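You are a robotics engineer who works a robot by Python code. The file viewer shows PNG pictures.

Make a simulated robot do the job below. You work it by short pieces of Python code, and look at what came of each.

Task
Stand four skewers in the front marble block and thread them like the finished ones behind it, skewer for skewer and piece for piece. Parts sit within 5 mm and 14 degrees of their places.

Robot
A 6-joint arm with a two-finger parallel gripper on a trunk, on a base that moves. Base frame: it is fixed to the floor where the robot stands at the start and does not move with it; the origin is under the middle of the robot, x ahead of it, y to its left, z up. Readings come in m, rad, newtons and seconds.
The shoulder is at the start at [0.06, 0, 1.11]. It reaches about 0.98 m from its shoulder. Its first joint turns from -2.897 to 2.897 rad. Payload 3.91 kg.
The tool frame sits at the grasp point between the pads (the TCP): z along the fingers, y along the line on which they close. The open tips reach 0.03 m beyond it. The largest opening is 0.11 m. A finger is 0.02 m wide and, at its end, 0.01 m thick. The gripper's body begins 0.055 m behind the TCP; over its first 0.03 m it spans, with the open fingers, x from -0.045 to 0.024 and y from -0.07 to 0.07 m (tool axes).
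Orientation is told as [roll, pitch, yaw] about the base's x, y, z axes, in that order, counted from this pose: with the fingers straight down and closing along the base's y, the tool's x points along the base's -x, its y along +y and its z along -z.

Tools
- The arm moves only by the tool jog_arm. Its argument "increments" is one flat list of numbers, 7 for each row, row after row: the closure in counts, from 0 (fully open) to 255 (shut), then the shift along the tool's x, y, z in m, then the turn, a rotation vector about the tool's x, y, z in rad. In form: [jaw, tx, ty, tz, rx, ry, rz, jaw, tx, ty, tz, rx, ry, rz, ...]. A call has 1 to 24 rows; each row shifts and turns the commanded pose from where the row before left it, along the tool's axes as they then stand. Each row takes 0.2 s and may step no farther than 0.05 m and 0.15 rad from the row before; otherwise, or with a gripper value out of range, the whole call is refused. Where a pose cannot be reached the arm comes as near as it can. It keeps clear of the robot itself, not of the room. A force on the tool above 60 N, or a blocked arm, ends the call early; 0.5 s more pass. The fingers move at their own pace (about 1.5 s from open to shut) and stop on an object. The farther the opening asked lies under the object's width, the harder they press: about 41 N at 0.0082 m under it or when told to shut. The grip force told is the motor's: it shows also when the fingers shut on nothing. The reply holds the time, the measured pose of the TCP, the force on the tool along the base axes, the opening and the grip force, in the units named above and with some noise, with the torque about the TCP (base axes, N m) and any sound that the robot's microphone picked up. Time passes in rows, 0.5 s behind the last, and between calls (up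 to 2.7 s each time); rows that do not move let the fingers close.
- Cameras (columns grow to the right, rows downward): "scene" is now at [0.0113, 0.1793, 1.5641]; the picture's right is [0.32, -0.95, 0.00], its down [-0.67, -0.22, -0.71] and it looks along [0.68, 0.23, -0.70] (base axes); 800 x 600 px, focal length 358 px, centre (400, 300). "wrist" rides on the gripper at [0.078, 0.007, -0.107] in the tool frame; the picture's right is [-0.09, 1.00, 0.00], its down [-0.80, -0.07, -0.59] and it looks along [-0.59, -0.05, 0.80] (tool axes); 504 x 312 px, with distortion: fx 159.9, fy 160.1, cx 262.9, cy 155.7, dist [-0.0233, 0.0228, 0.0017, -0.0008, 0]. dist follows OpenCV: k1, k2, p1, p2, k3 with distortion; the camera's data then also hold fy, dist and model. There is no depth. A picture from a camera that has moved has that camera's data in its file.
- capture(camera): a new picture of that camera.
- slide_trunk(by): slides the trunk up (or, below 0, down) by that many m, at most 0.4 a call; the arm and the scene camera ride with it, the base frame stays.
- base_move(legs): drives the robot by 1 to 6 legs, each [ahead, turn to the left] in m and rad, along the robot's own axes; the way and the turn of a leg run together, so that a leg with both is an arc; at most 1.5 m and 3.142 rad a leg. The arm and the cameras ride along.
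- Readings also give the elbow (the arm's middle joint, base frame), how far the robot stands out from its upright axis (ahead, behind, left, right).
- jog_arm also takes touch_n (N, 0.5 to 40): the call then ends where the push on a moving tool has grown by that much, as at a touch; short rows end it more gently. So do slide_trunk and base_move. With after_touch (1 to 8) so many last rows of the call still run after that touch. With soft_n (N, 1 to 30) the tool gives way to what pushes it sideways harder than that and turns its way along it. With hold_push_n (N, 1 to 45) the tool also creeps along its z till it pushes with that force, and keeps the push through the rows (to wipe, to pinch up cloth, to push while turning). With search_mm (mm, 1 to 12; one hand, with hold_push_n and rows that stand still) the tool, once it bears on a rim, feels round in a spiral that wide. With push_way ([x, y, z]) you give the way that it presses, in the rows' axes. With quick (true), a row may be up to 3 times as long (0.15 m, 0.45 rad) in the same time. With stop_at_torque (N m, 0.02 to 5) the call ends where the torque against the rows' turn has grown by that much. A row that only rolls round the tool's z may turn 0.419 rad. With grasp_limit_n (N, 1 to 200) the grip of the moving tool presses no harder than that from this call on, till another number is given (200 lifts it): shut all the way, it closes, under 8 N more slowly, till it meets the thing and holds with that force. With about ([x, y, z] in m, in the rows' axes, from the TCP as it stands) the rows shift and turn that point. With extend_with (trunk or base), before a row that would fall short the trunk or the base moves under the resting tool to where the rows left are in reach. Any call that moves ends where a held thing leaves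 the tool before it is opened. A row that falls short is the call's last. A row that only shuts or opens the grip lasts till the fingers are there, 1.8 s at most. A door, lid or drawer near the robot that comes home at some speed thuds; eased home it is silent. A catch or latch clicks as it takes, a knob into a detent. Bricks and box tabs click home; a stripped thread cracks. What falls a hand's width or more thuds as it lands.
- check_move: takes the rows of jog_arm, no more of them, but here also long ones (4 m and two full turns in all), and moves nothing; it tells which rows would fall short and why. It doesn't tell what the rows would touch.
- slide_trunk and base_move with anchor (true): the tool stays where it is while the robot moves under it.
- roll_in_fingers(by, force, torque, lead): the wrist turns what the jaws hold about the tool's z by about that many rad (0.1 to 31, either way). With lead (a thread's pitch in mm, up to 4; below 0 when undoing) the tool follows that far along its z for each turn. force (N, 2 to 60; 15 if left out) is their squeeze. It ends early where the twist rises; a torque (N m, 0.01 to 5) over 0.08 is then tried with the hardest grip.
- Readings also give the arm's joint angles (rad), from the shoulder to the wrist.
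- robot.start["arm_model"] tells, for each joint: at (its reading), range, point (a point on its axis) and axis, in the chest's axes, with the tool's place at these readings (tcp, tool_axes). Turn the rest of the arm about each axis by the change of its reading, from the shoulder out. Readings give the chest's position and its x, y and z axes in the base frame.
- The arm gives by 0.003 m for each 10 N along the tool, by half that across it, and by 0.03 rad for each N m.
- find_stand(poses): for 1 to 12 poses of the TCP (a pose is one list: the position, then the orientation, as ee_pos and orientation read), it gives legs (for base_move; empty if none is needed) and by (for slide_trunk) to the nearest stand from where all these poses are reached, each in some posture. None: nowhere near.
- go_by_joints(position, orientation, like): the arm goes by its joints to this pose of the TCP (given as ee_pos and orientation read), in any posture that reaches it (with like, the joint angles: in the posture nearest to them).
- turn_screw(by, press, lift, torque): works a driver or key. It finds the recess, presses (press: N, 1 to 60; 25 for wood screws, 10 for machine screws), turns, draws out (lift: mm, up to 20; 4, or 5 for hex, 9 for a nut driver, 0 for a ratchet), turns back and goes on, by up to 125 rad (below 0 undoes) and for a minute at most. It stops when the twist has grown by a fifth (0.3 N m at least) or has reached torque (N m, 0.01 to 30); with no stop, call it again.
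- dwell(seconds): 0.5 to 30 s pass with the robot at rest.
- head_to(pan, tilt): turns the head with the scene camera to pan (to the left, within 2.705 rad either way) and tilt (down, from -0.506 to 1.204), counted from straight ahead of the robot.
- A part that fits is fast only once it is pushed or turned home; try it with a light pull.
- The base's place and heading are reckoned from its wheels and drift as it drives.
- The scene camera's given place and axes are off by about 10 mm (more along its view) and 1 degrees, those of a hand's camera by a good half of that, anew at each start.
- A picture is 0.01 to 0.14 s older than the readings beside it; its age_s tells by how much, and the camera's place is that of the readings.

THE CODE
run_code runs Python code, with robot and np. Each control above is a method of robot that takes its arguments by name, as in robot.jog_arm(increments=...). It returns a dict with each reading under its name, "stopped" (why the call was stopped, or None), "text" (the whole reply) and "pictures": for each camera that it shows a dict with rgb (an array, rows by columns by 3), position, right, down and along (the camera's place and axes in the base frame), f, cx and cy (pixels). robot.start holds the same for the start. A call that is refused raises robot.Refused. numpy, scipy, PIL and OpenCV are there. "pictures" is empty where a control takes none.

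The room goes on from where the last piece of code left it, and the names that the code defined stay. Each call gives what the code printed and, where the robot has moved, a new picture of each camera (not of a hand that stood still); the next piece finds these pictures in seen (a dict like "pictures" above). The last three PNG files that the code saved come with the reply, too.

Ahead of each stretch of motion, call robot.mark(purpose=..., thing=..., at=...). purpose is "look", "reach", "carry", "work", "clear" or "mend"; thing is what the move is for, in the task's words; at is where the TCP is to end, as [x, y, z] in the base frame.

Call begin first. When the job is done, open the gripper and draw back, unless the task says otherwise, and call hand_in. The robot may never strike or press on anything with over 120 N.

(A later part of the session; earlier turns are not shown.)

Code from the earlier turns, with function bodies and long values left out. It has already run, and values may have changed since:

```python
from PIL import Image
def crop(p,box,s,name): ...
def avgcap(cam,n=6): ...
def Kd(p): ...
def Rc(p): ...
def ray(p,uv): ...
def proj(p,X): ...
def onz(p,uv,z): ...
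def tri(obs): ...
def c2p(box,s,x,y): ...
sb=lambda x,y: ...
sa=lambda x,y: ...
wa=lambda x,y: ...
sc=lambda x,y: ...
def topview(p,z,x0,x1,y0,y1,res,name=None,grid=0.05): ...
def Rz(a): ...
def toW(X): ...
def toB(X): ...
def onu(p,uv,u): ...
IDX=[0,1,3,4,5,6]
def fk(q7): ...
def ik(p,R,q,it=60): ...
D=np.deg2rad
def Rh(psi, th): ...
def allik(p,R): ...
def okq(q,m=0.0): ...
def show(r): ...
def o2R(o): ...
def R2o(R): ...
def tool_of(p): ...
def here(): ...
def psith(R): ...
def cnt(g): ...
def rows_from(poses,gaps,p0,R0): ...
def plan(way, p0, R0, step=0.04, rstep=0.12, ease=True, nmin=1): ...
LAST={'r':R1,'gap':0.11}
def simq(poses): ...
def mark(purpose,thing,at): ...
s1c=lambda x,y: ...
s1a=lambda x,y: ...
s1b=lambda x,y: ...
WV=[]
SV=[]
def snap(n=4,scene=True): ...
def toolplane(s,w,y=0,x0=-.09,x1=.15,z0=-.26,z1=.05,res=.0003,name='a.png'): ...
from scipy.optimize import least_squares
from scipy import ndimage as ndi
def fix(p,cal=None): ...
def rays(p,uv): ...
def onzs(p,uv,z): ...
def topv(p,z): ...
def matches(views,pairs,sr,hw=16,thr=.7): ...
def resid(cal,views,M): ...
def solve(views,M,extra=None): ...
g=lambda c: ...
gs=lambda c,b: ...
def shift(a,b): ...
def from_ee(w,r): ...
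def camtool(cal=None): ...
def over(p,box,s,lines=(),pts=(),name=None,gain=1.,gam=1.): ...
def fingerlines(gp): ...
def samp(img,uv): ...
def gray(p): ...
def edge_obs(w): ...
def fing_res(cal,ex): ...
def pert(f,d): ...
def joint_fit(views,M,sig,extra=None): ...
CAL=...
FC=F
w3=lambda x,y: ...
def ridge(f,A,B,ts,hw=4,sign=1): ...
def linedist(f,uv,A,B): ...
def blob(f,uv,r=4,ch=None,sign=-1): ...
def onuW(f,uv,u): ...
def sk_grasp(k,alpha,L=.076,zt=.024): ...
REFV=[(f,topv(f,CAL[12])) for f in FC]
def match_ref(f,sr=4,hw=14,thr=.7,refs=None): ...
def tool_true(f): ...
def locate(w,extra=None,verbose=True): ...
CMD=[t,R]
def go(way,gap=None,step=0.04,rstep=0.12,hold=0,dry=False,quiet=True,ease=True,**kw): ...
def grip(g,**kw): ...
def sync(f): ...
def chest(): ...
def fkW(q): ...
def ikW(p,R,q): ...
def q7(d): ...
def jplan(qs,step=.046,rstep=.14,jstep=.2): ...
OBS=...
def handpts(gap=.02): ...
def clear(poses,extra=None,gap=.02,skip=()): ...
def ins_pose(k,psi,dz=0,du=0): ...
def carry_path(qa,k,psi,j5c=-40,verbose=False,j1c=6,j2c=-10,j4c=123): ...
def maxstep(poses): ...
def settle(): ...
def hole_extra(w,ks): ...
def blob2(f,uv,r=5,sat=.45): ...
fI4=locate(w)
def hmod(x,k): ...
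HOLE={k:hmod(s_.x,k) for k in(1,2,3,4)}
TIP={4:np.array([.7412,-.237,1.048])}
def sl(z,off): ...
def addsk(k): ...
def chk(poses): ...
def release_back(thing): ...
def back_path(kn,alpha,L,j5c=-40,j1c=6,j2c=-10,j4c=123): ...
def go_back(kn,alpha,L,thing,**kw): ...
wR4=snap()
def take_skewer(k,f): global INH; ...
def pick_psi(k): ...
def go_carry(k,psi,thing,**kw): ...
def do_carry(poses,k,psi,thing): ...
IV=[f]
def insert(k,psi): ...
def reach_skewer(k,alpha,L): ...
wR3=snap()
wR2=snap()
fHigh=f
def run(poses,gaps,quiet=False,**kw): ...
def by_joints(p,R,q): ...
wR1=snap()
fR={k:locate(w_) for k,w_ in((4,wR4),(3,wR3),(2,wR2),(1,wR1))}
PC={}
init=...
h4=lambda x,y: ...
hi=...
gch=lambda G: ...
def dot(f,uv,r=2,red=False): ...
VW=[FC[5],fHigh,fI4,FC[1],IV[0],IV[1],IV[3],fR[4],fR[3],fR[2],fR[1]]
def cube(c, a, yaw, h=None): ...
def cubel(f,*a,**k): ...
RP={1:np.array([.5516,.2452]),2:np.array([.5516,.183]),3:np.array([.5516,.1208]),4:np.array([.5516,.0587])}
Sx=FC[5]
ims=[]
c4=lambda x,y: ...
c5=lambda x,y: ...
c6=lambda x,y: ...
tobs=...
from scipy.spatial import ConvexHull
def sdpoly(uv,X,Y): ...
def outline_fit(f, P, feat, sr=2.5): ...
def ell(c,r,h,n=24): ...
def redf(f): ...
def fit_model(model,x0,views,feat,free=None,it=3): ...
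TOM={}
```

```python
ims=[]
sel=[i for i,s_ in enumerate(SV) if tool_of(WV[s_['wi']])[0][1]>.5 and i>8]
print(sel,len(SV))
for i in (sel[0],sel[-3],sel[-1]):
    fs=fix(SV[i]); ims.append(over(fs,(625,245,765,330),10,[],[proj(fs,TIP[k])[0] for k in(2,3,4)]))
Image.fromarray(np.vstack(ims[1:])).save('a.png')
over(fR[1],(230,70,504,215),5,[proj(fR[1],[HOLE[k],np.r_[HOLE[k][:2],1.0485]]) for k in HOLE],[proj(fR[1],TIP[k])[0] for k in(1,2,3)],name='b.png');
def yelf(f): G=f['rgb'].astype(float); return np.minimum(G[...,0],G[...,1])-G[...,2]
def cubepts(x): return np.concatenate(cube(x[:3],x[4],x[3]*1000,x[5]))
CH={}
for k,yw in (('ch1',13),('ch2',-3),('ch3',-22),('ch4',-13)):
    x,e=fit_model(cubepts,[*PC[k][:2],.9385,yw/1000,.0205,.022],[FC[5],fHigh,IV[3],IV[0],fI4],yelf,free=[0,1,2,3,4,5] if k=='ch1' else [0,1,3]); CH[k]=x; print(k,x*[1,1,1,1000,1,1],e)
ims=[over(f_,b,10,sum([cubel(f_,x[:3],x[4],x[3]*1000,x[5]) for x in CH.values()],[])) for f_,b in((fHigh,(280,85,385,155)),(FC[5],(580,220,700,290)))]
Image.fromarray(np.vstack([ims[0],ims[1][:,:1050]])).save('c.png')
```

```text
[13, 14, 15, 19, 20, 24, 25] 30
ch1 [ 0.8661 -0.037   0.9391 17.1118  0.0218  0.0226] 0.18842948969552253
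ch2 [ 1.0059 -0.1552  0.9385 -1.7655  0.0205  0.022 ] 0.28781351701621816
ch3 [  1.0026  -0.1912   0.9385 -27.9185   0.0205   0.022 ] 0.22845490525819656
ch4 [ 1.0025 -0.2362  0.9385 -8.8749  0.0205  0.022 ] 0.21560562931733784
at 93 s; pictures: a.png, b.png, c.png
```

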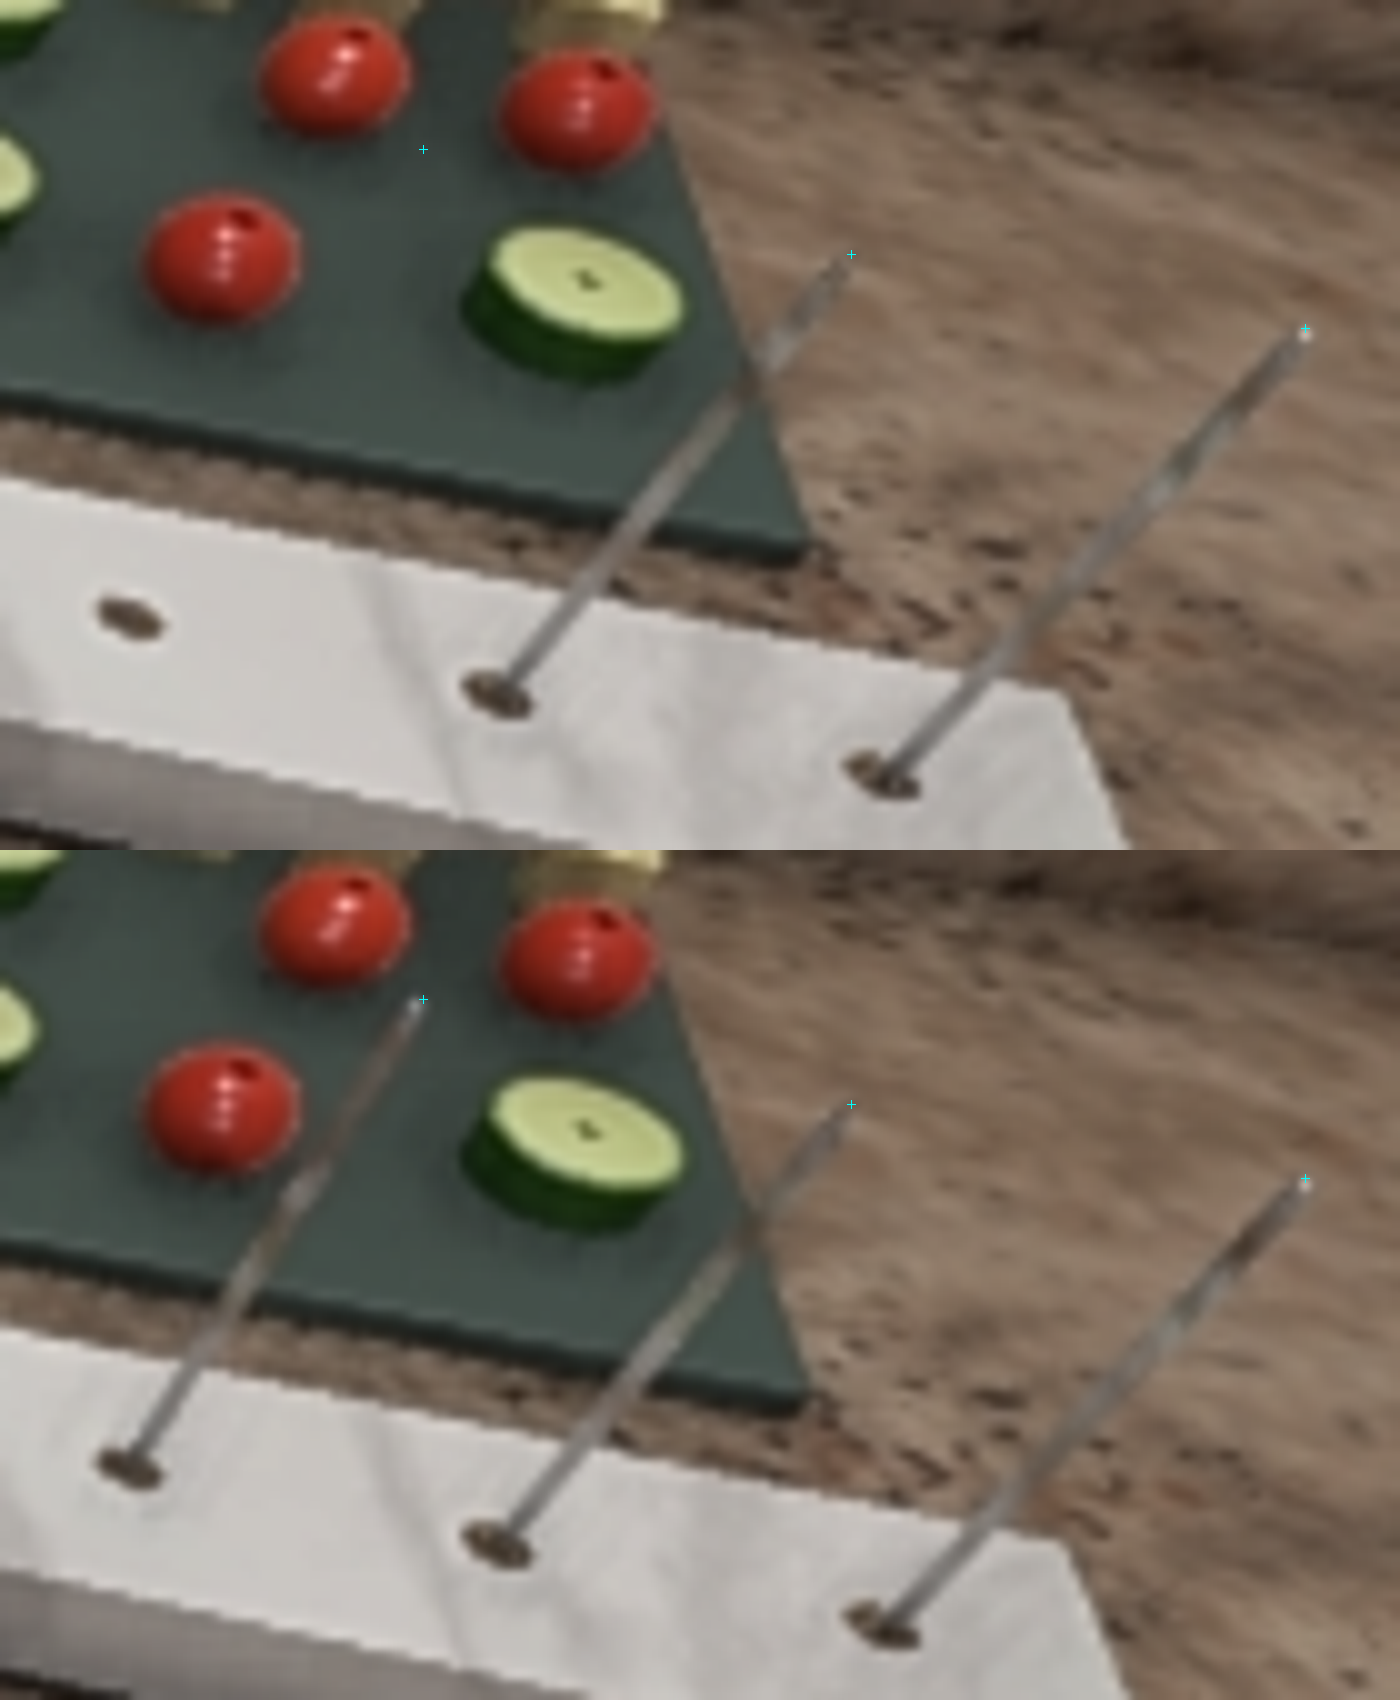

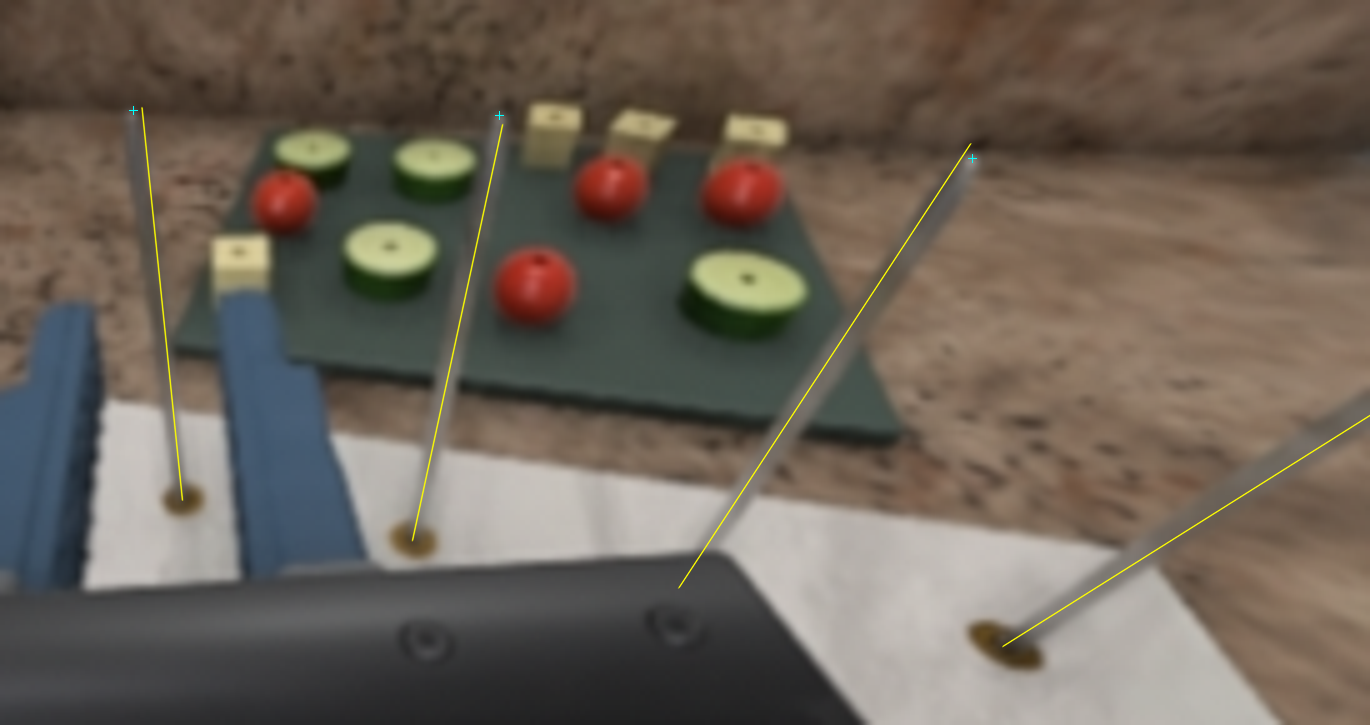

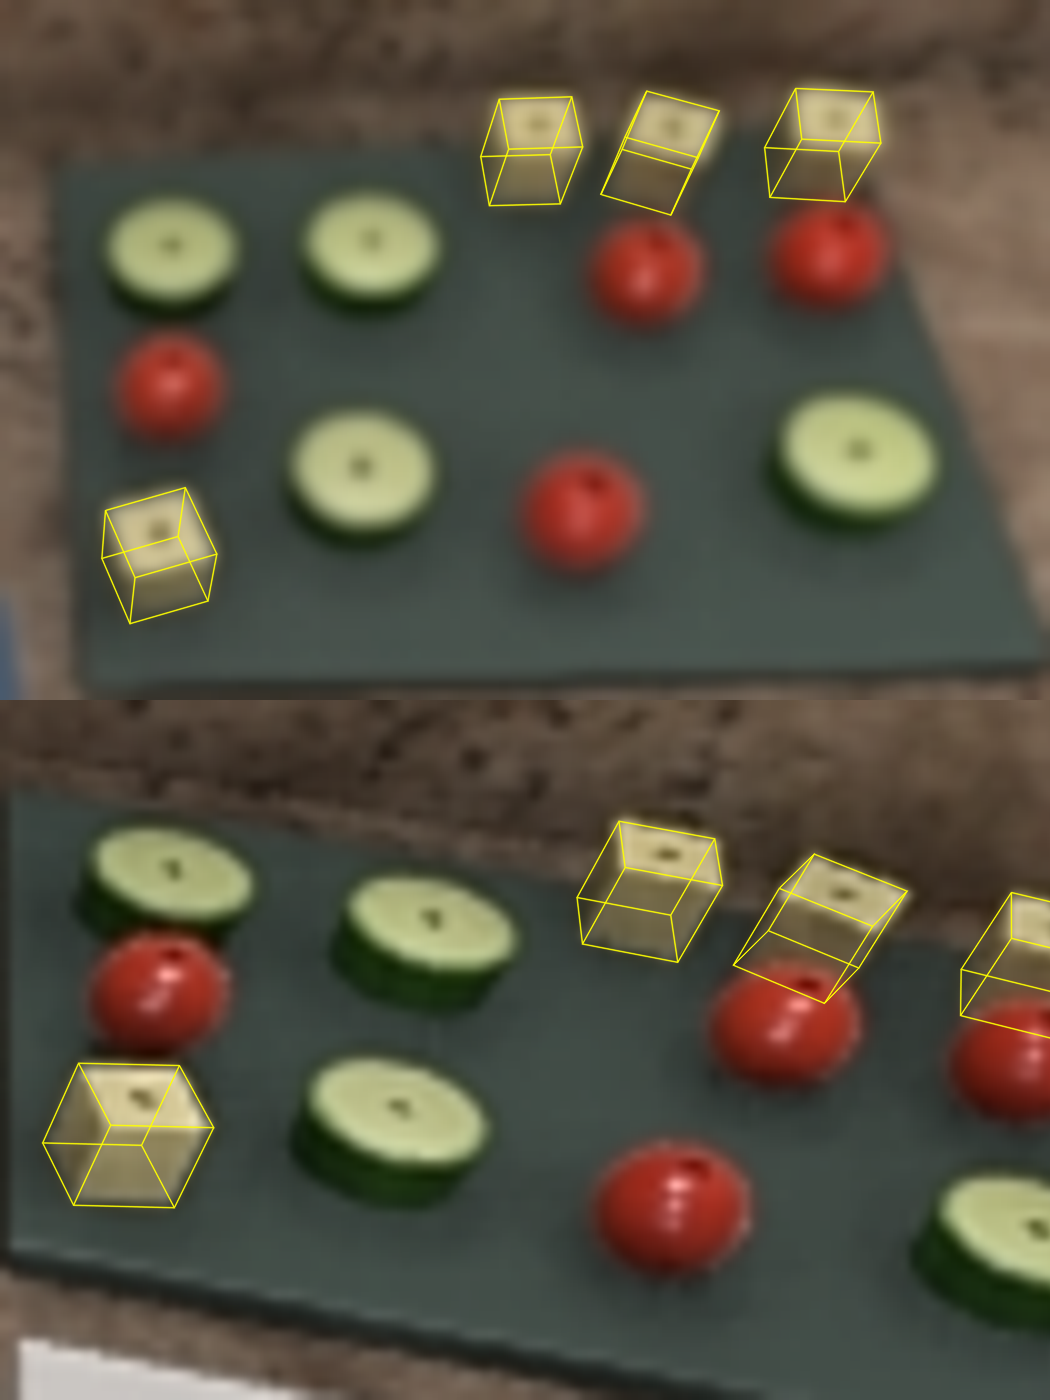

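```python
SLATE=.917
GEO={'tom':dict(h=.0262,w=.0268,zc=.9305,g=np.array([-.001,0,.0232])),'cuc':dict(h=.0165,w=.036,zc=.9253,g=np.array([-.003,0,.027])),'ch':dict(h=.022,w=.021,zc=.928,g=np.array([-.001,0,.0255]))}
POS={k:TOM[k][:2].copy() for k in TOM}; POS.update({k:CH[k][:2].copy() for k in CH}); POS.update({k:PC[k][:2].copy() for k in PC if k.startswith('cuc')})
def kind(n): return n.rstrip('1234')
def grasp_pose(n,psi,th,dz=0):
    G=GEO[kind(n)];R=Rh(psi,th); return np.r_[POS[n],G['zc']+dz]-R@G['g']
for kk in GEO:
    for th in(25,32,40): R=Rh(0,th); p=np.array([0,0,GEO[kk]['zc']])-R@GEO[kk]['g']; print(kk,th,'lowest corner',(p+R@[-.01,0,.03])[2].round(4))
for k in HOLE: OBS['sk%d'%k]=(HOLE[k][0]-.007,HOLE[k][0]+.007,HOLE[k][1]-.007,HOLE[k][1]+.007,1.0495)
OBS['slate']=(.837,1.02,-.255,-.015,SLATE); OBS['back']=(1.05,2,-1,1,1.01); OBS['backwall']=(1.065,2,-1,1,3)
def armclear(Q):
    out={}
    for i,q in enumerate(Q):
        _,_,pts=fkW(q); 
        for a,b,r0,r1 in((pts[4],pts[3],.042,.068),(pts[3],pts[2],.068,.07)):
            for s_ in np.linspace(0,1,12):
                X=a+(b-a)*s_
                for k,(u0,u1,v0,v1,z) in OBS.items():
                    d=np.linalg.norm(np.clip([max(u0-X[0],X[0]-u1),max(v0-X[1],X[1]-v1),X[2]-z],0,None))-(r0+(r1-r0)*s_)
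                    if k not in out or d<out[k][0]: out[k]=(d,i)
    return {k:(round(m*1000),i) for k,(m,i) in out.items() if m<.05}
print('backsplash',tri([(fHigh,h4(447,198)),(fR[1],c4(192,204))]))
qa=ikW(*CMD,np.array(LAST['r']['joint angles']))
qb=ikW([.685,-.065,1.16],Rh(14,72),qa)
pe=grasp_pose('tom2',5,32,.10)+[-.02,0,0]; qe=ikW(pe,Rh(5,32),q7([14,42,60,12,45,160]))
print(np.rad2deg([qa,qb,qe]).round())
Q=[qb+(qe-qb)*s_ for s_ in np.linspace(0,1,30)]; poses=[fkW(q)[:2] for q in Q]
print(clear(poses,gap=.04),armclear(Q)); print(np.array([p for p,R in poses])[::4])
for n,psi,th in(('tom2',5,32),('tom3',2,32),('ch4',-6,32),('ch4',-6,40),('ch2',0,32),('cuc4',0,28),('cuc3',6,28),('tom4',3,26),('ch1',17,25),('tom1',10,32),('cuc1',10,32)):
    p=grasp_pose(n,psi,th); q=ikW(p,Rh(psi,th),qe); print(n,psi,th,np.rad2deg(q[IDX]).round(),clear([(p,Rh(psi,th))],gap=.04,skip=('slate','counter')),armclear([q]))
```

```text
tom 25 lowest corner 0.9205
tom 32 lowest corner 0.92
tom 40 lowest corner 0.9195
cuc 25 lowest corner 0.9196
cuc 32 lowest corner 0.919
cuc 40 lowest corner 0.9185
ch 25 lowest corner 0.9201
ch 32 lowest corner 0.9194
ch 40 lowest corner 0.9188
backsplash (array([1.0507, 0.2028, 0.9102]), [array([-0.8,  0.9]), array([ 1.1, -0.8])])
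[[  18.   12.    0.  141.  -42.  -61. -163.]
 [  16.   -9.    0.  129.  -73.  -29. -119.]
 [  15.   37.    0.   66.   14.   48.  154.]]
{} {}
[[ 0.685  -0.065   1.16  ]
 [ 0.7403 -0.1185  1.1768]
 [ 0.7839 -0.1656  1.179 ]
 [ 0.8184 -0.2013  1.1672]
 [ 0.847  -0.2218  1.1443]
 [ 0.8721 -0.2255  1.1147]
 [ 0.8953 -0.2127  1.0837]
 [ 0.917  -0.1858  1.0564]]
tom2 5 32 [ 14.  44.  69.  16.  37. 151.] {} {}
tom3 2 32 [ 18.  46.  65.  16.  40. 151.] {} {}
ch4 -6 32 [ 16.  54.  50.   7.  45. 166.] {'back': (33, 0), 'backwall': (48, 0)} {}
ch4 -6 40 [ 17.  50.  61.  13.  30. 161.] {'back': (33, 0), 'backwall': (48, 0)} {'sk4': (46, 0), 'sk3': (42, 0)}
ch2 0 32 [ 11.  51.  55.   8.  42. 165.] {'back': (32, 0), 'backwall': (46, 0)} {}
cuc4 0 28 [ 18.  37.  80.  14.  37. 153.] {'sk4': (30, 0), 'sk3': (35, 0)} {'sk4': (48, 0)}
cuc3 6 28 [  8.  34.  86.  11.  33. 159.] {'sk2': (28, 0), 'sk1': (41, 0)} {'sk2': (47, 0)}
tom4 3 26 [ 12.  33.  86.  11.  36. 158.] {'sk3': (27, 0), 'sk2': (29, 0)} {}
ch1 17 25 [  4.  32.  89.  14.  37. 150.] {'sk2': (37, 0), 'sk1': (20, 0)} {}
tom1 10 32 [  4.  36.  83.  14.  30. 156.] {'sk1': (45, 0)} {'sk1': (49, 0)}
cuc1 10 32 [  4.  43.  70.  12.  36. 159.] {} {}
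at 93 s; pictures: none, as the robot has not moved
```

```python
mark('reach','tomato',grasp_pose('tom2',5,32))
qm=ikW(CMD[0]+[-.004,0,.05],CMD[1],qa)
Q,poses=jplan([qa,qm,qb],step=.045); print(clear(poses,gap=.03),chk(poses))
r=run(poses,[.022]+[.04]*10,True)
try:
    by_joints(pe,Rh(5,32),qe)
    settle(); w=snap(); f=locate(w); sync(f)
    over(f,(120,20,400,200),5,[proj(f,ell(TOM['tom2'][:3],.0133,.025)[7::15])],name='a.png')
except robot.Refused as e: print('refused',e)
```

```text
{'fl1': (47, 0), 'sk2': (25, 0), 'sk1': (16, 0)} every row is in reach
  t 95.1 cmd [ 0.685 -0.065  1.16 ] [14. 72. -0.] read-cmd mm [ 1.  -0.3  1.4] F [-0.4 -0.3  0.3] gap 0.0404 0.2
{'stopped': None, 'clock': 100.9, 'ee_pos': [0.9342, 0.0934, 1.0501], 'orientation': [0.001, 0.558, -2.765], 'wrist_force': [0.8, -0.4, -0.4], 'moment': [0.0, 0.0, -0.03], 'finger_gap': 0.0404, 'grasp_force': 0.0}
  q [ 14.6  36.7   0.   66.   13.4  47.6 154.4] chest [0.1376, 0.0097, 0.9716] base [0.1366, 0.0109, 0.298]
  locate n 424 res 0.11 tool off mm [ 1.74 -0.28 -0.14] rot mrad [ 0.4 -3.2 -0.1]
  sync mm [ 1.81 -0.52 -0.34] mrad [-0.4 -3.3  0.7]
at 101 s; pictures: scene, wrist, a.png
```

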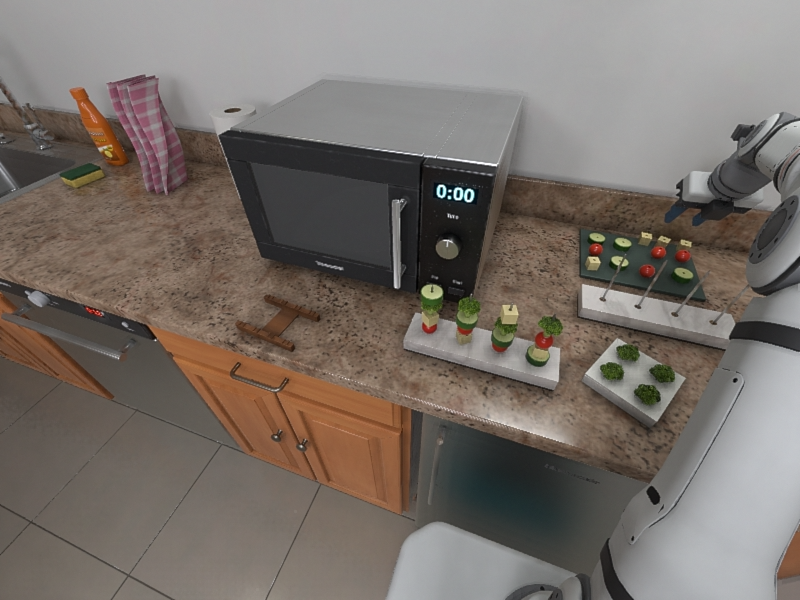

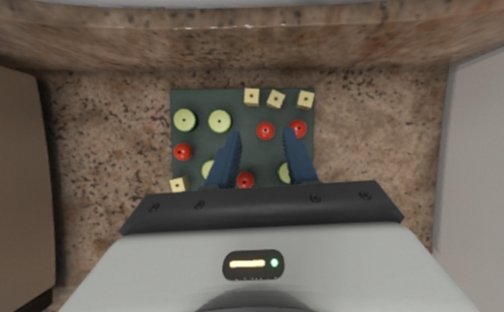

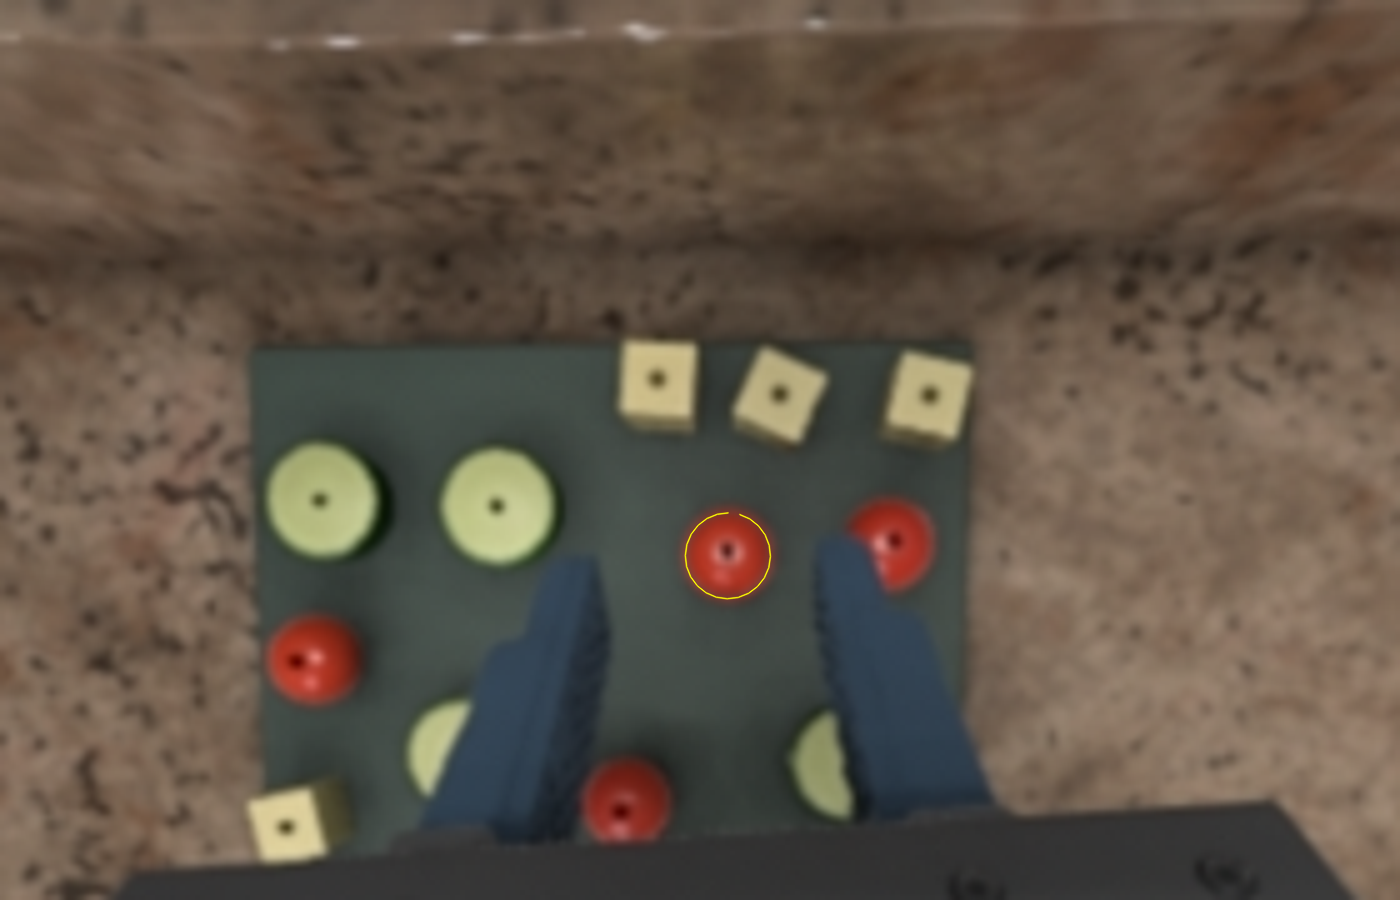

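```python
fT0=f; REFV.append((f,topv(f,CAL[12])))
ZT={'tom':.9432,'cuc':.9335,'ch':.939}
for n in POS:
    if n in('cuc3','cuc4'): continue
    X=np.r_[POS[n],ZT[kind(n)]]; u=dot(f,proj(f,X)[0],3,kind(n)=='tom'); Y=onz(f,u,X[2]-.0005); print(n,Y,((Y-X)*1000).round(1)); POS[n]=Y[:2]
def topsq(x): return cube(x[:3],x[4],x[3]*1000,x[5])[0]
for n in('ch2','ch3','ch4'):
    x,e=fit_model(topsq,[*POS[n],.939,CH[n][3],.021,.022],[f],lambda f_:np.clip(yelf(f_),0,None)*0+gray(f_),free=[0,1,3,4]); CH[n]=x; print(n,x*[1,1,1,1000,1,1],e)
pg=grasp_pose('tom2',5,32)
go([(pg+[-.006,0,.03],5,32),(pg,5,32)],gap=.04,step=.025,hold=2); w=snap(); f=locate(w); sync(f)
def view_piece(f,n,name='a.png',box=(200,90,330,200),s=8):
    G=GEO[kind(n)]; a=np.linspace(0,6.29,40); ring=np.c_[np.cos(a),np.sin(a),0*a]*G['w']/2+np.r_[POS[n],G['zc']]
    return over(f,box,s,[proj(f,ring)],[proj(f,np.r_[POS[n],ZT[kind(n)]])[0]],name=name)
view_piece(f,'tom2'); t,R=tool_true(f); print(R.T@(np.r_[POS['tom2'],.9305]-t))
```

```text
tom1 [ 0.9191 -0.0443  0.9427] [-0.3 -0.7 -0.5]
tom2 [ 0.9541 -0.1766  0.9427] [ 0.6 -0.2 -0.5]
tom3 [ 0.9577 -0.226   0.9427] [-0.2 -0.1 -0.5]
tom4 [ 0.8744 -0.1451  0.9427] [ 0.2  0.  -0.5]
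ch1 [ 0.8658 -0.0368  0.9385] [-0.3  0.2 -0.5]
ch2 [ 1.0053 -0.1548  0.9385] [-0.6  0.4 -0.5]
ch3 [ 1.001  -0.1914  0.9385] [-1.7 -0.2 -0.5]
ch4 [ 1.001  -0.2359  0.9385] [-1.5  0.4 -0.5]
cuc1 [ 0.9696 -0.0473  0.933 ] [ 0.5 -0.1 -0.5]
cuc2 [ 0.9681 -0.1041  0.933 ] [ 0.7 -0.5 -0.5]
ch2 [ 1.0052 -0.1549  0.939  -3.2498  0.0214  0.022 ] 0.10064407004865217
ch3 [  1.0007  -0.1915   0.939  -23.8123   0.0215   0.022 ] 0.058367554307778846
ch4 [  1.001   -0.2356   0.939  -11.7121   0.0212   0.022 ] 0.09315030519900347
  t 103.1 cmd [ 0.9427 -0.1776  0.9507] [ 5. 32.  0.] read-cmd mm [-1.1  1.2  0.8] F [-0.7  0.6  0.9] gap 0.0404 0.2
   ['mean force: [-0.44, -0.64, 0.67]']
  locate n 440 res 0.1 tool off mm [ 1.32 -0.5  -1.19] rot mrad [ 0.7 -1.7  0.7]
  sync mm [ 0.18  0.72 -0.35] mrad [ 5.  -0.5  0.6]
[-0.001   0.0008  0.0228]
at 103 s; pictures: scene, wrist, a.png
```

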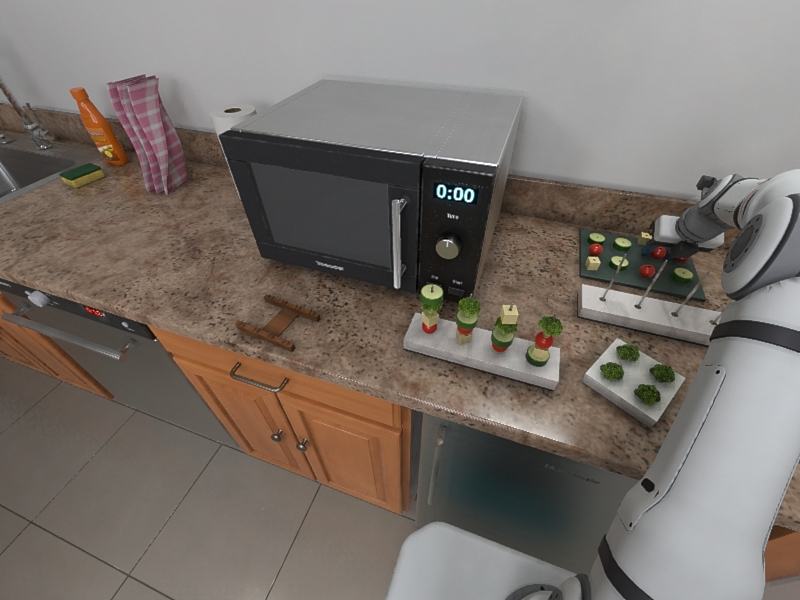

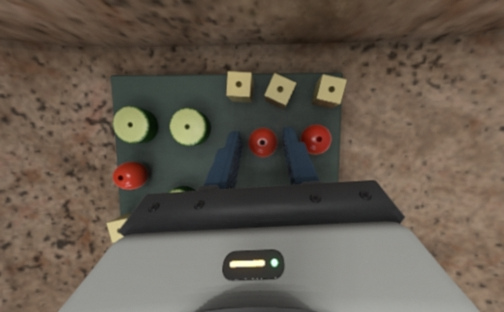

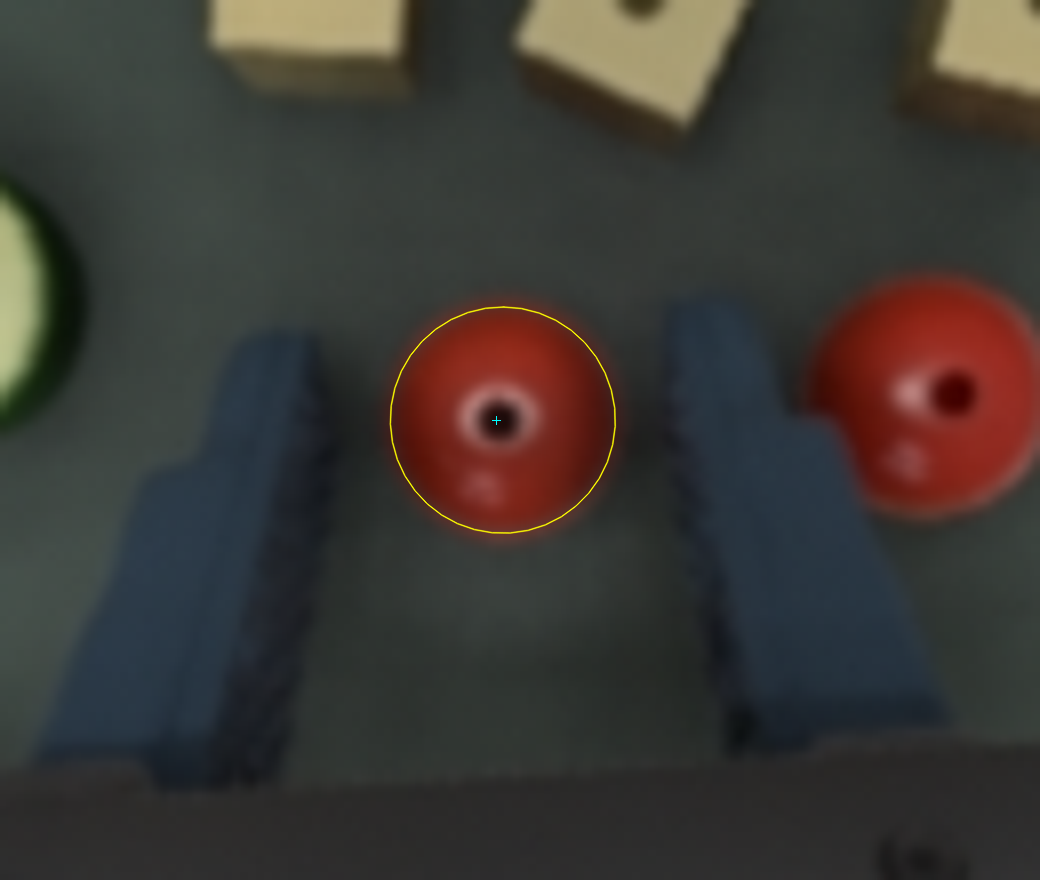

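```python
def measure_round(f,n):
    k=kind(n); X=np.r_[POS[n],ZT[k]]; u=dot(f,proj(f,X)[0],3,k=='tom'); top=onz(f,u,ZT[k]-.0005)
    if k=='tom':
        x,e=fit_model(lambda x:ell(x[:3],x[3],.026),[*POS[n],.9305,.0134],[f],redf,free=[0,1,3]); return top,x
    return top,None
print(measure_round(f,'tom2'))
def close_on(n,psi,th,lim=12):
    pg=grasp_pose(n,psi,th); R=Rh(psi,th); G=GEO[kind(n)]
    return run([(pg,R),(pg,R)],[G['w']+.004,0.0],True,grasp_limit_n=lim)
close_on('tom2',5,32); w=snap(); f=locate(w); sync(f); view_piece(f,'tom2'); print(measure_round(f,'tom2'))
```

```text
(array([ 0.9544, -0.177 ,  0.9427]), array([ 0.9541, -0.1767,  0.9305,  0.0136]))
  t 104.6 cmd [ 0.9427 -0.1776  0.9507] [ 5. 32.  0.] read-cmd mm [-0.8  0.3  0.2] F [-0.1 -0.1 -0.5] gap 0.0251 10.0
  locate n 431 res 0.1 tool off mm [ 1.19 -0.36 -0.16] rot mrad [ 0.4 -2.9  0.5]
  sync mm [ 0.35 -0.1   0.04] mrad [-2.  -1.7  0.5]
(array([ 0.9546, -0.1772,  0.9427]), array([ 0.9542, -0.1766,  0.9305,  0.0137]))
at 105 s; pictures: scene, wrist, a.png
```

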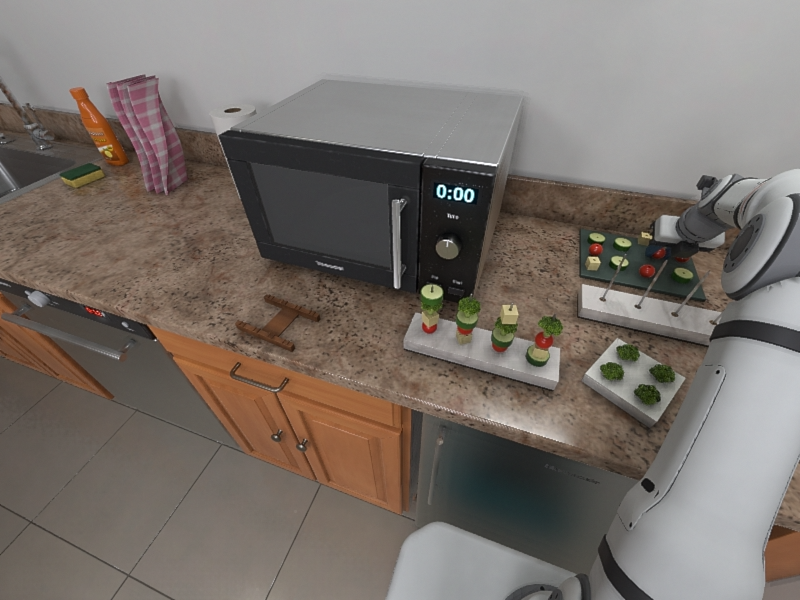

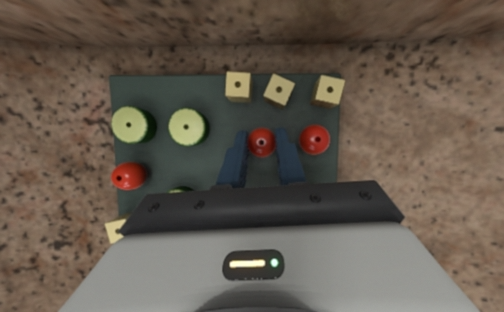

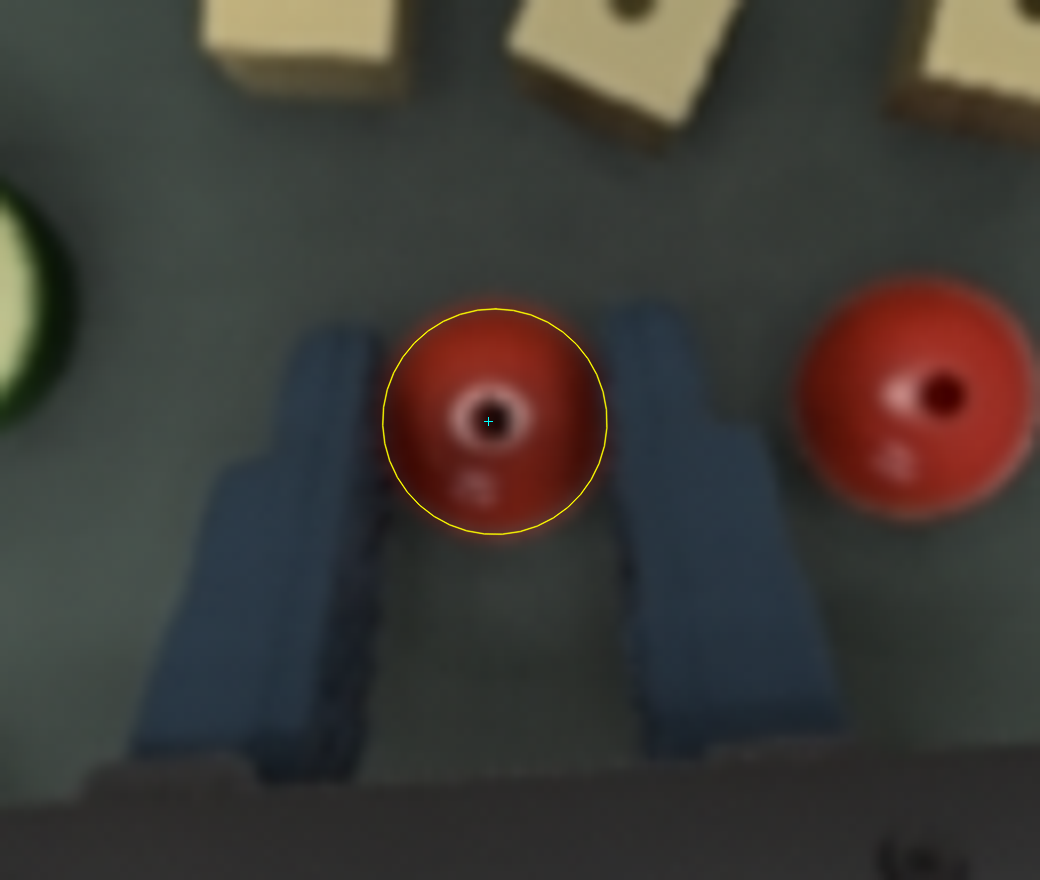

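```python
HELD={}
def set_held(n,f,c):
    t,R=tool_true(f); G=GEO[kind(n)]
    HELD.clear(); HELD.update(n=n,c=R.T@(np.r_[c[:2],G['zc']]-t),ax=R.T@[0,0,1.],h=G['h'],w=G['w'],th=psith(R)[1]); HELD['img']=f
    HELD['b']=HELD['c']-HELD['ax']*G['h']/2; print('  held',HELD['c'],round(HELD['th'],1))
def hold_pose(Xb,psi):   # pose that puts the piece's lower hole at Xb, axis upright
    a=HELD['ax']; th=np.rad2deg(np.arctan2(a[0],-a[2])); R=Rh(psi,th); return np.array(Xb)-R@HELD['b'],psi,th
def heldpts():
    a=np.linspace(0,6.28,12); ax=HELD['ax']; e1=np.cross([0,1,0],ax); e2=np.array([0,1.,0])
    return np.array([HELD['c']+s_*ax*HELD['h']/2+(np.cos(x)*e1+np.sin(x)*e2)*HELD['w']/2 for x in a for s_ in(1,-1)])
def fwd(psi): return np.array([np.cos(D(psi)),np.sin(D(psi)),0])
def checked_go(way,gap=None,minc=8,extra=None,skip=('slate','counter'),hgap=None,**kw):
    poses=plan(way,*CMD,kw.get('step',.04),kw.get('rstep',.12),kw.get('ease',True))
    fine=plan(way,*CMD,.008,.03,False); Q=simq(fine); QQ=[q7(q[:6]) for q in Q]
    cl=clear(fine,extra,gap=hgap or (LAST['gap'] if gap is None else gap),skip=skip); ca=armclear(QQ[::3]); j7=Q[:,5].max()
    print('  clear',cl,ca,'j7max',j7.round(1),'j4',Q[:,2].min().round(),Q[:,2].max().round(),'j6min',Q[:,4].min().round())
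    assert min([v[0] for v in cl.values()]+[99])>=minc and min([v[0] for v in ca.values()]+[99])>=12 and j7<169.5
    assert chk(poses).startswith('every'),chk(poses)
    return go(way,gap,**kw)
def carry_to(k,psi,off=.03,thing=None,zfin=None):
    ob=hold_pose(TIP[k]+fwd(psi)*off+[0,0,.016],psi); a=psith(CMD[1]); p0=CMD[0]
    mark('carry',thing,hold_pose(np.r_[HOLE[k][:2],zfin],psi)[0])
    d=ob[0]-p0
    way=[(p0+[0,0,.03],a[0],a[1]),(np.r_[p0[:2]+d[:2]*.35,ob[0][2]-.018],a[0]+(psi-a[0])*.4,ob[2]),ob]
    r=checked_go(way,extra=heldpts(),hgap=HELD['w'],step=.045,hold=2,skip=('slate','counter','holder')); assert not r['stopped']
    w=snap(); f=locate(w); sync(f); return f
set_held('tom2',f,measure_round(f,'tom2')[1])
STACK={k:.938 for k in HOLE}
f=carry_to(1,8,thing='tomato',zfin=STACK[1])
over(f,(215,115,315,195),12,[],[proj(f,TIP[1])[0],proj(f,HOLE[1])[0]],name='a.png',gam=.8)
over(f,(150,100,440,200),5,[],[proj(f,x[k])[0] for k in HOLE for x in(TIP,HOLE)],name='b.png');
```

```text
held [-0.0013 -0.0002  0.0231] 32.1
  clear {'sk2': (45, 38), 'sk1': (17, 39)} {} j7max 161.8 j4 66.0 102.0 j6min 38.0
  t 106.9 cmd [ 0.7573 -0.0467  1.0978] [ 8.  32.1 -0. ] read-cmd mm [-1.2  0.1  2.3] F [0.7 0.1 0.6] gap 0.0249 9.9
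   ['mean force: [-0.3, 0.1, -0.33]']
  locate n 875 res 0.07 tool off mm [ 0.44 -0.25 -0.72] rot mrad [ 0.5 -2.5  0.9]
  sync mm [-0.75 -0.19  1.57] mrad [-0.4 -1.  -4.8]
at 107 s; pictures: scene, wrist, a.png, b.png
```

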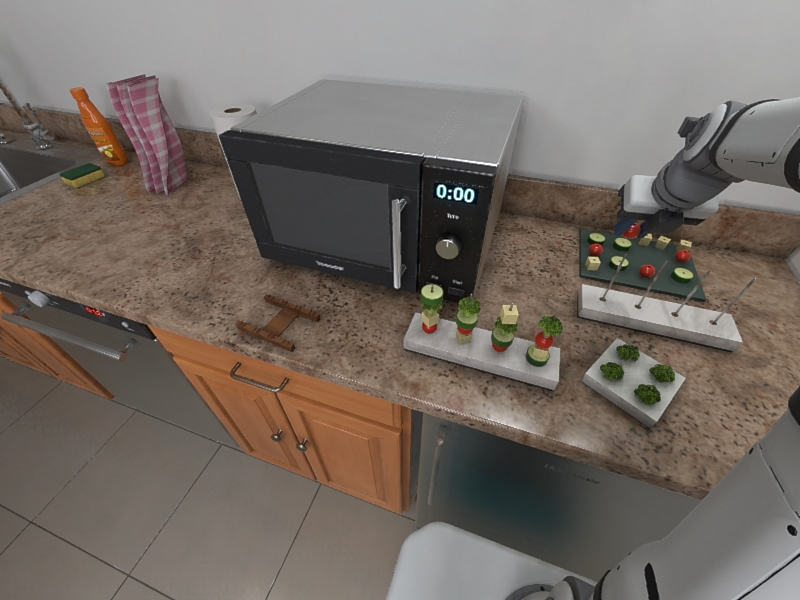

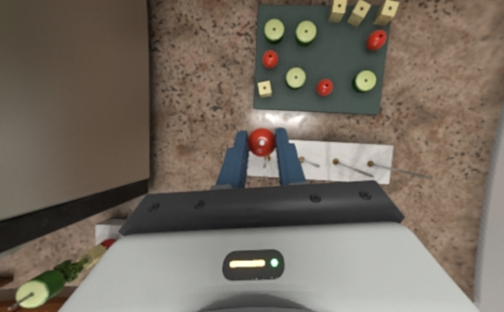

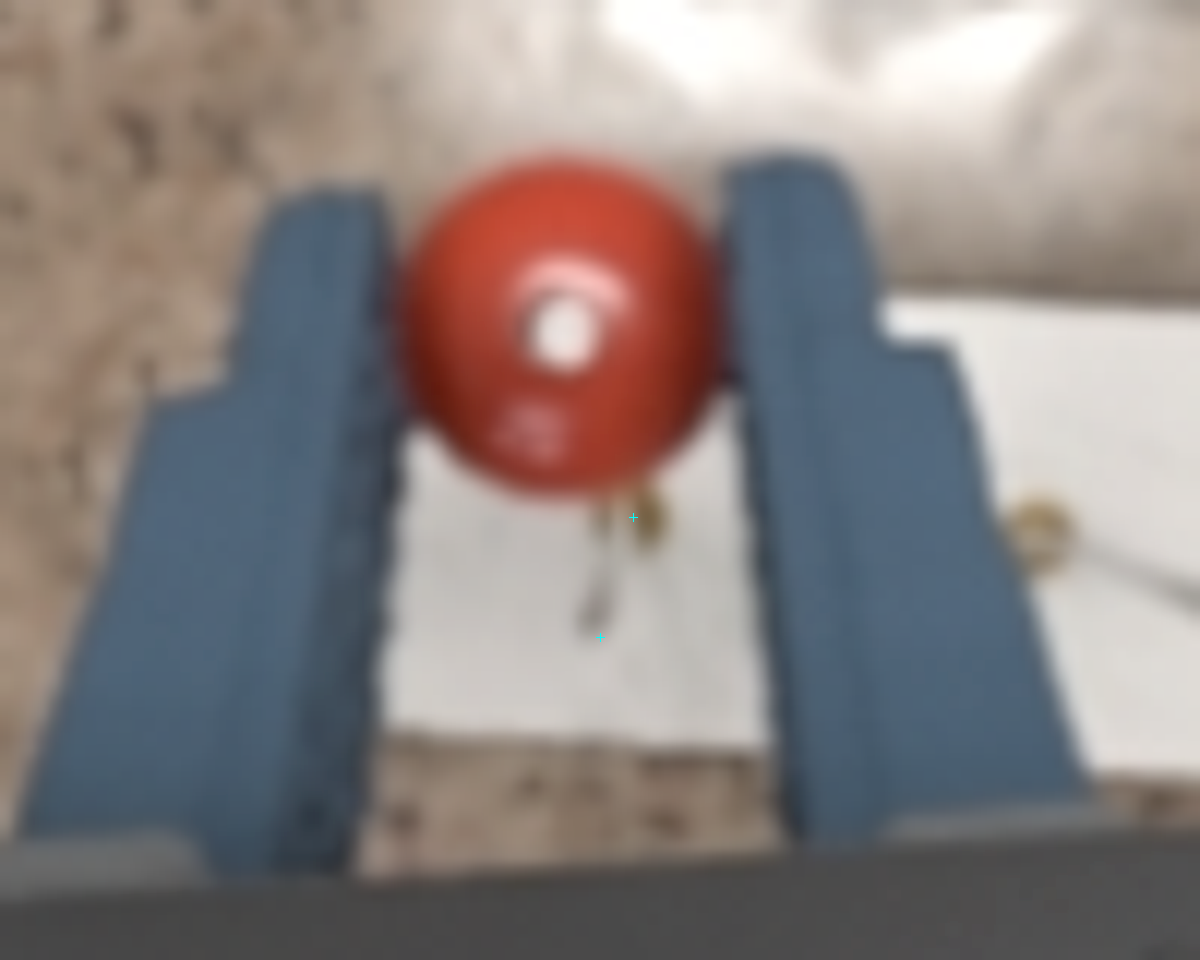

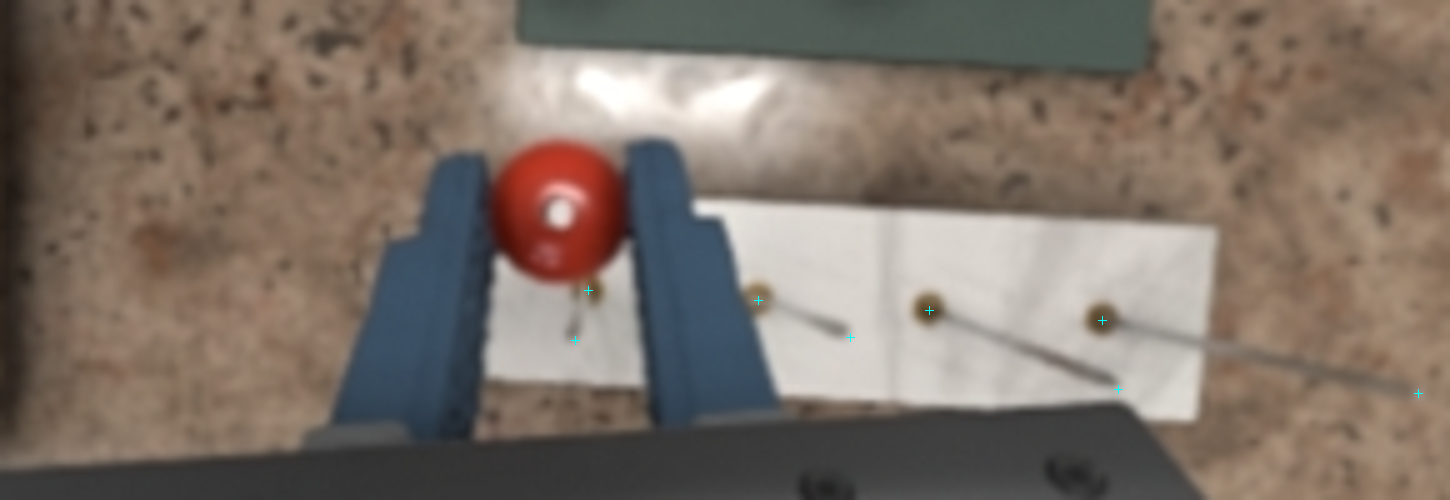

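```python
REFV.append((f,topv(f,CAL[12])))
ZTIP=1.0485
def settip(k,f,uv):
    X=onz(f,uv,ZTIP); print('  tip',k,X,'change',((X-TIP[k])*1000).round(1),'lean',((X-HOLE[k])*1000)[:2].round(1)); TIP[k]=X
settip(1,f,c2p((215,115),12,591,628))
for k,q in((2,(848,334)),(3,(1118,385)),(4,(1416,391))): settip(k,f,c2p((150,100),5,*q))
def seethru(f,r=5):
    u0=proj(camtool(),HELD['b']+HELD['ax']*HELD['h']*.3)[0]; return u0
def over_tip(k,psi,dz=.005):
    pp=hold_pose(TIP[k]+[0,0,dz],psi)
    go([(pp[0]+[0,0,.006]+(CMD[0]-pp[0])*[.25,.25,0],psi,pp[2]),pp],step=.015,hold=2); w=snap(); f=locate(w); sync(f)
    t,R=tool_true(f); B=t+R@HELD['b']; print('  hole-tip mm',((B-TIP[k])*1000).round(1))
    c=proj(f,B)[0].astype(int); fs=fix(SV[-1]); cs=proj(fs,TIP[k])[0].astype(int)
    Image.fromarray(np.hstack([over(f,(c[0]-25,c[1]-25,c[0]+25,c[1]+25),14,[],[proj(f,TIP[k])[0]]),over(fs,(cs[0]-25,cs[1]-30,cs[0]+25,cs[1]+20),14,[],[proj(fs,TIP[k])[0],proj(fs,B)[0]])])).save('a.png')
    return f
f=over_tip(1,8)
```

```text
tip 1 [ 0.7394 -0.0481  1.0485] change [0.8 1.  0. ] lean [-0.6  2.2]
  tip 2 [ 0.7443 -0.1114  1.0485] change [ 0.6  0.5 -0.2] lean [3.6 1. ]
  tip 3 [ 0.7368 -0.1731  1.0485] change [ 0.9  0.  -0.2] lean [-4.4  1.5]
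  tip 4 [ 0.7403 -0.2363  1.0485] change [0.4 0.9 0.5] lean [-1.4  0.4]
  t 108.2 cmd [ 0.7284 -0.0499  1.0868] [ 8.  32.1 -0. ] read-cmd mm [-0.6  0.1 -0.2] F [ 0.  -0.3  0.5] gap 0.0249 10.1
   ['mean force: [0.04, -0.53, -0.16]']
  locate n 1153 res 0.06 tool off mm [0.04 0.45 0.44] rot mrad [ 2.1 -1.7  0.7]
  sync mm [-0.58  0.56  0.28] mrad [ 0.2 -1.4  4.5]
  hole-tip mm [-0.5  0.6  5.3]
at 108 s; pictures: scene, wrist, a.png
```

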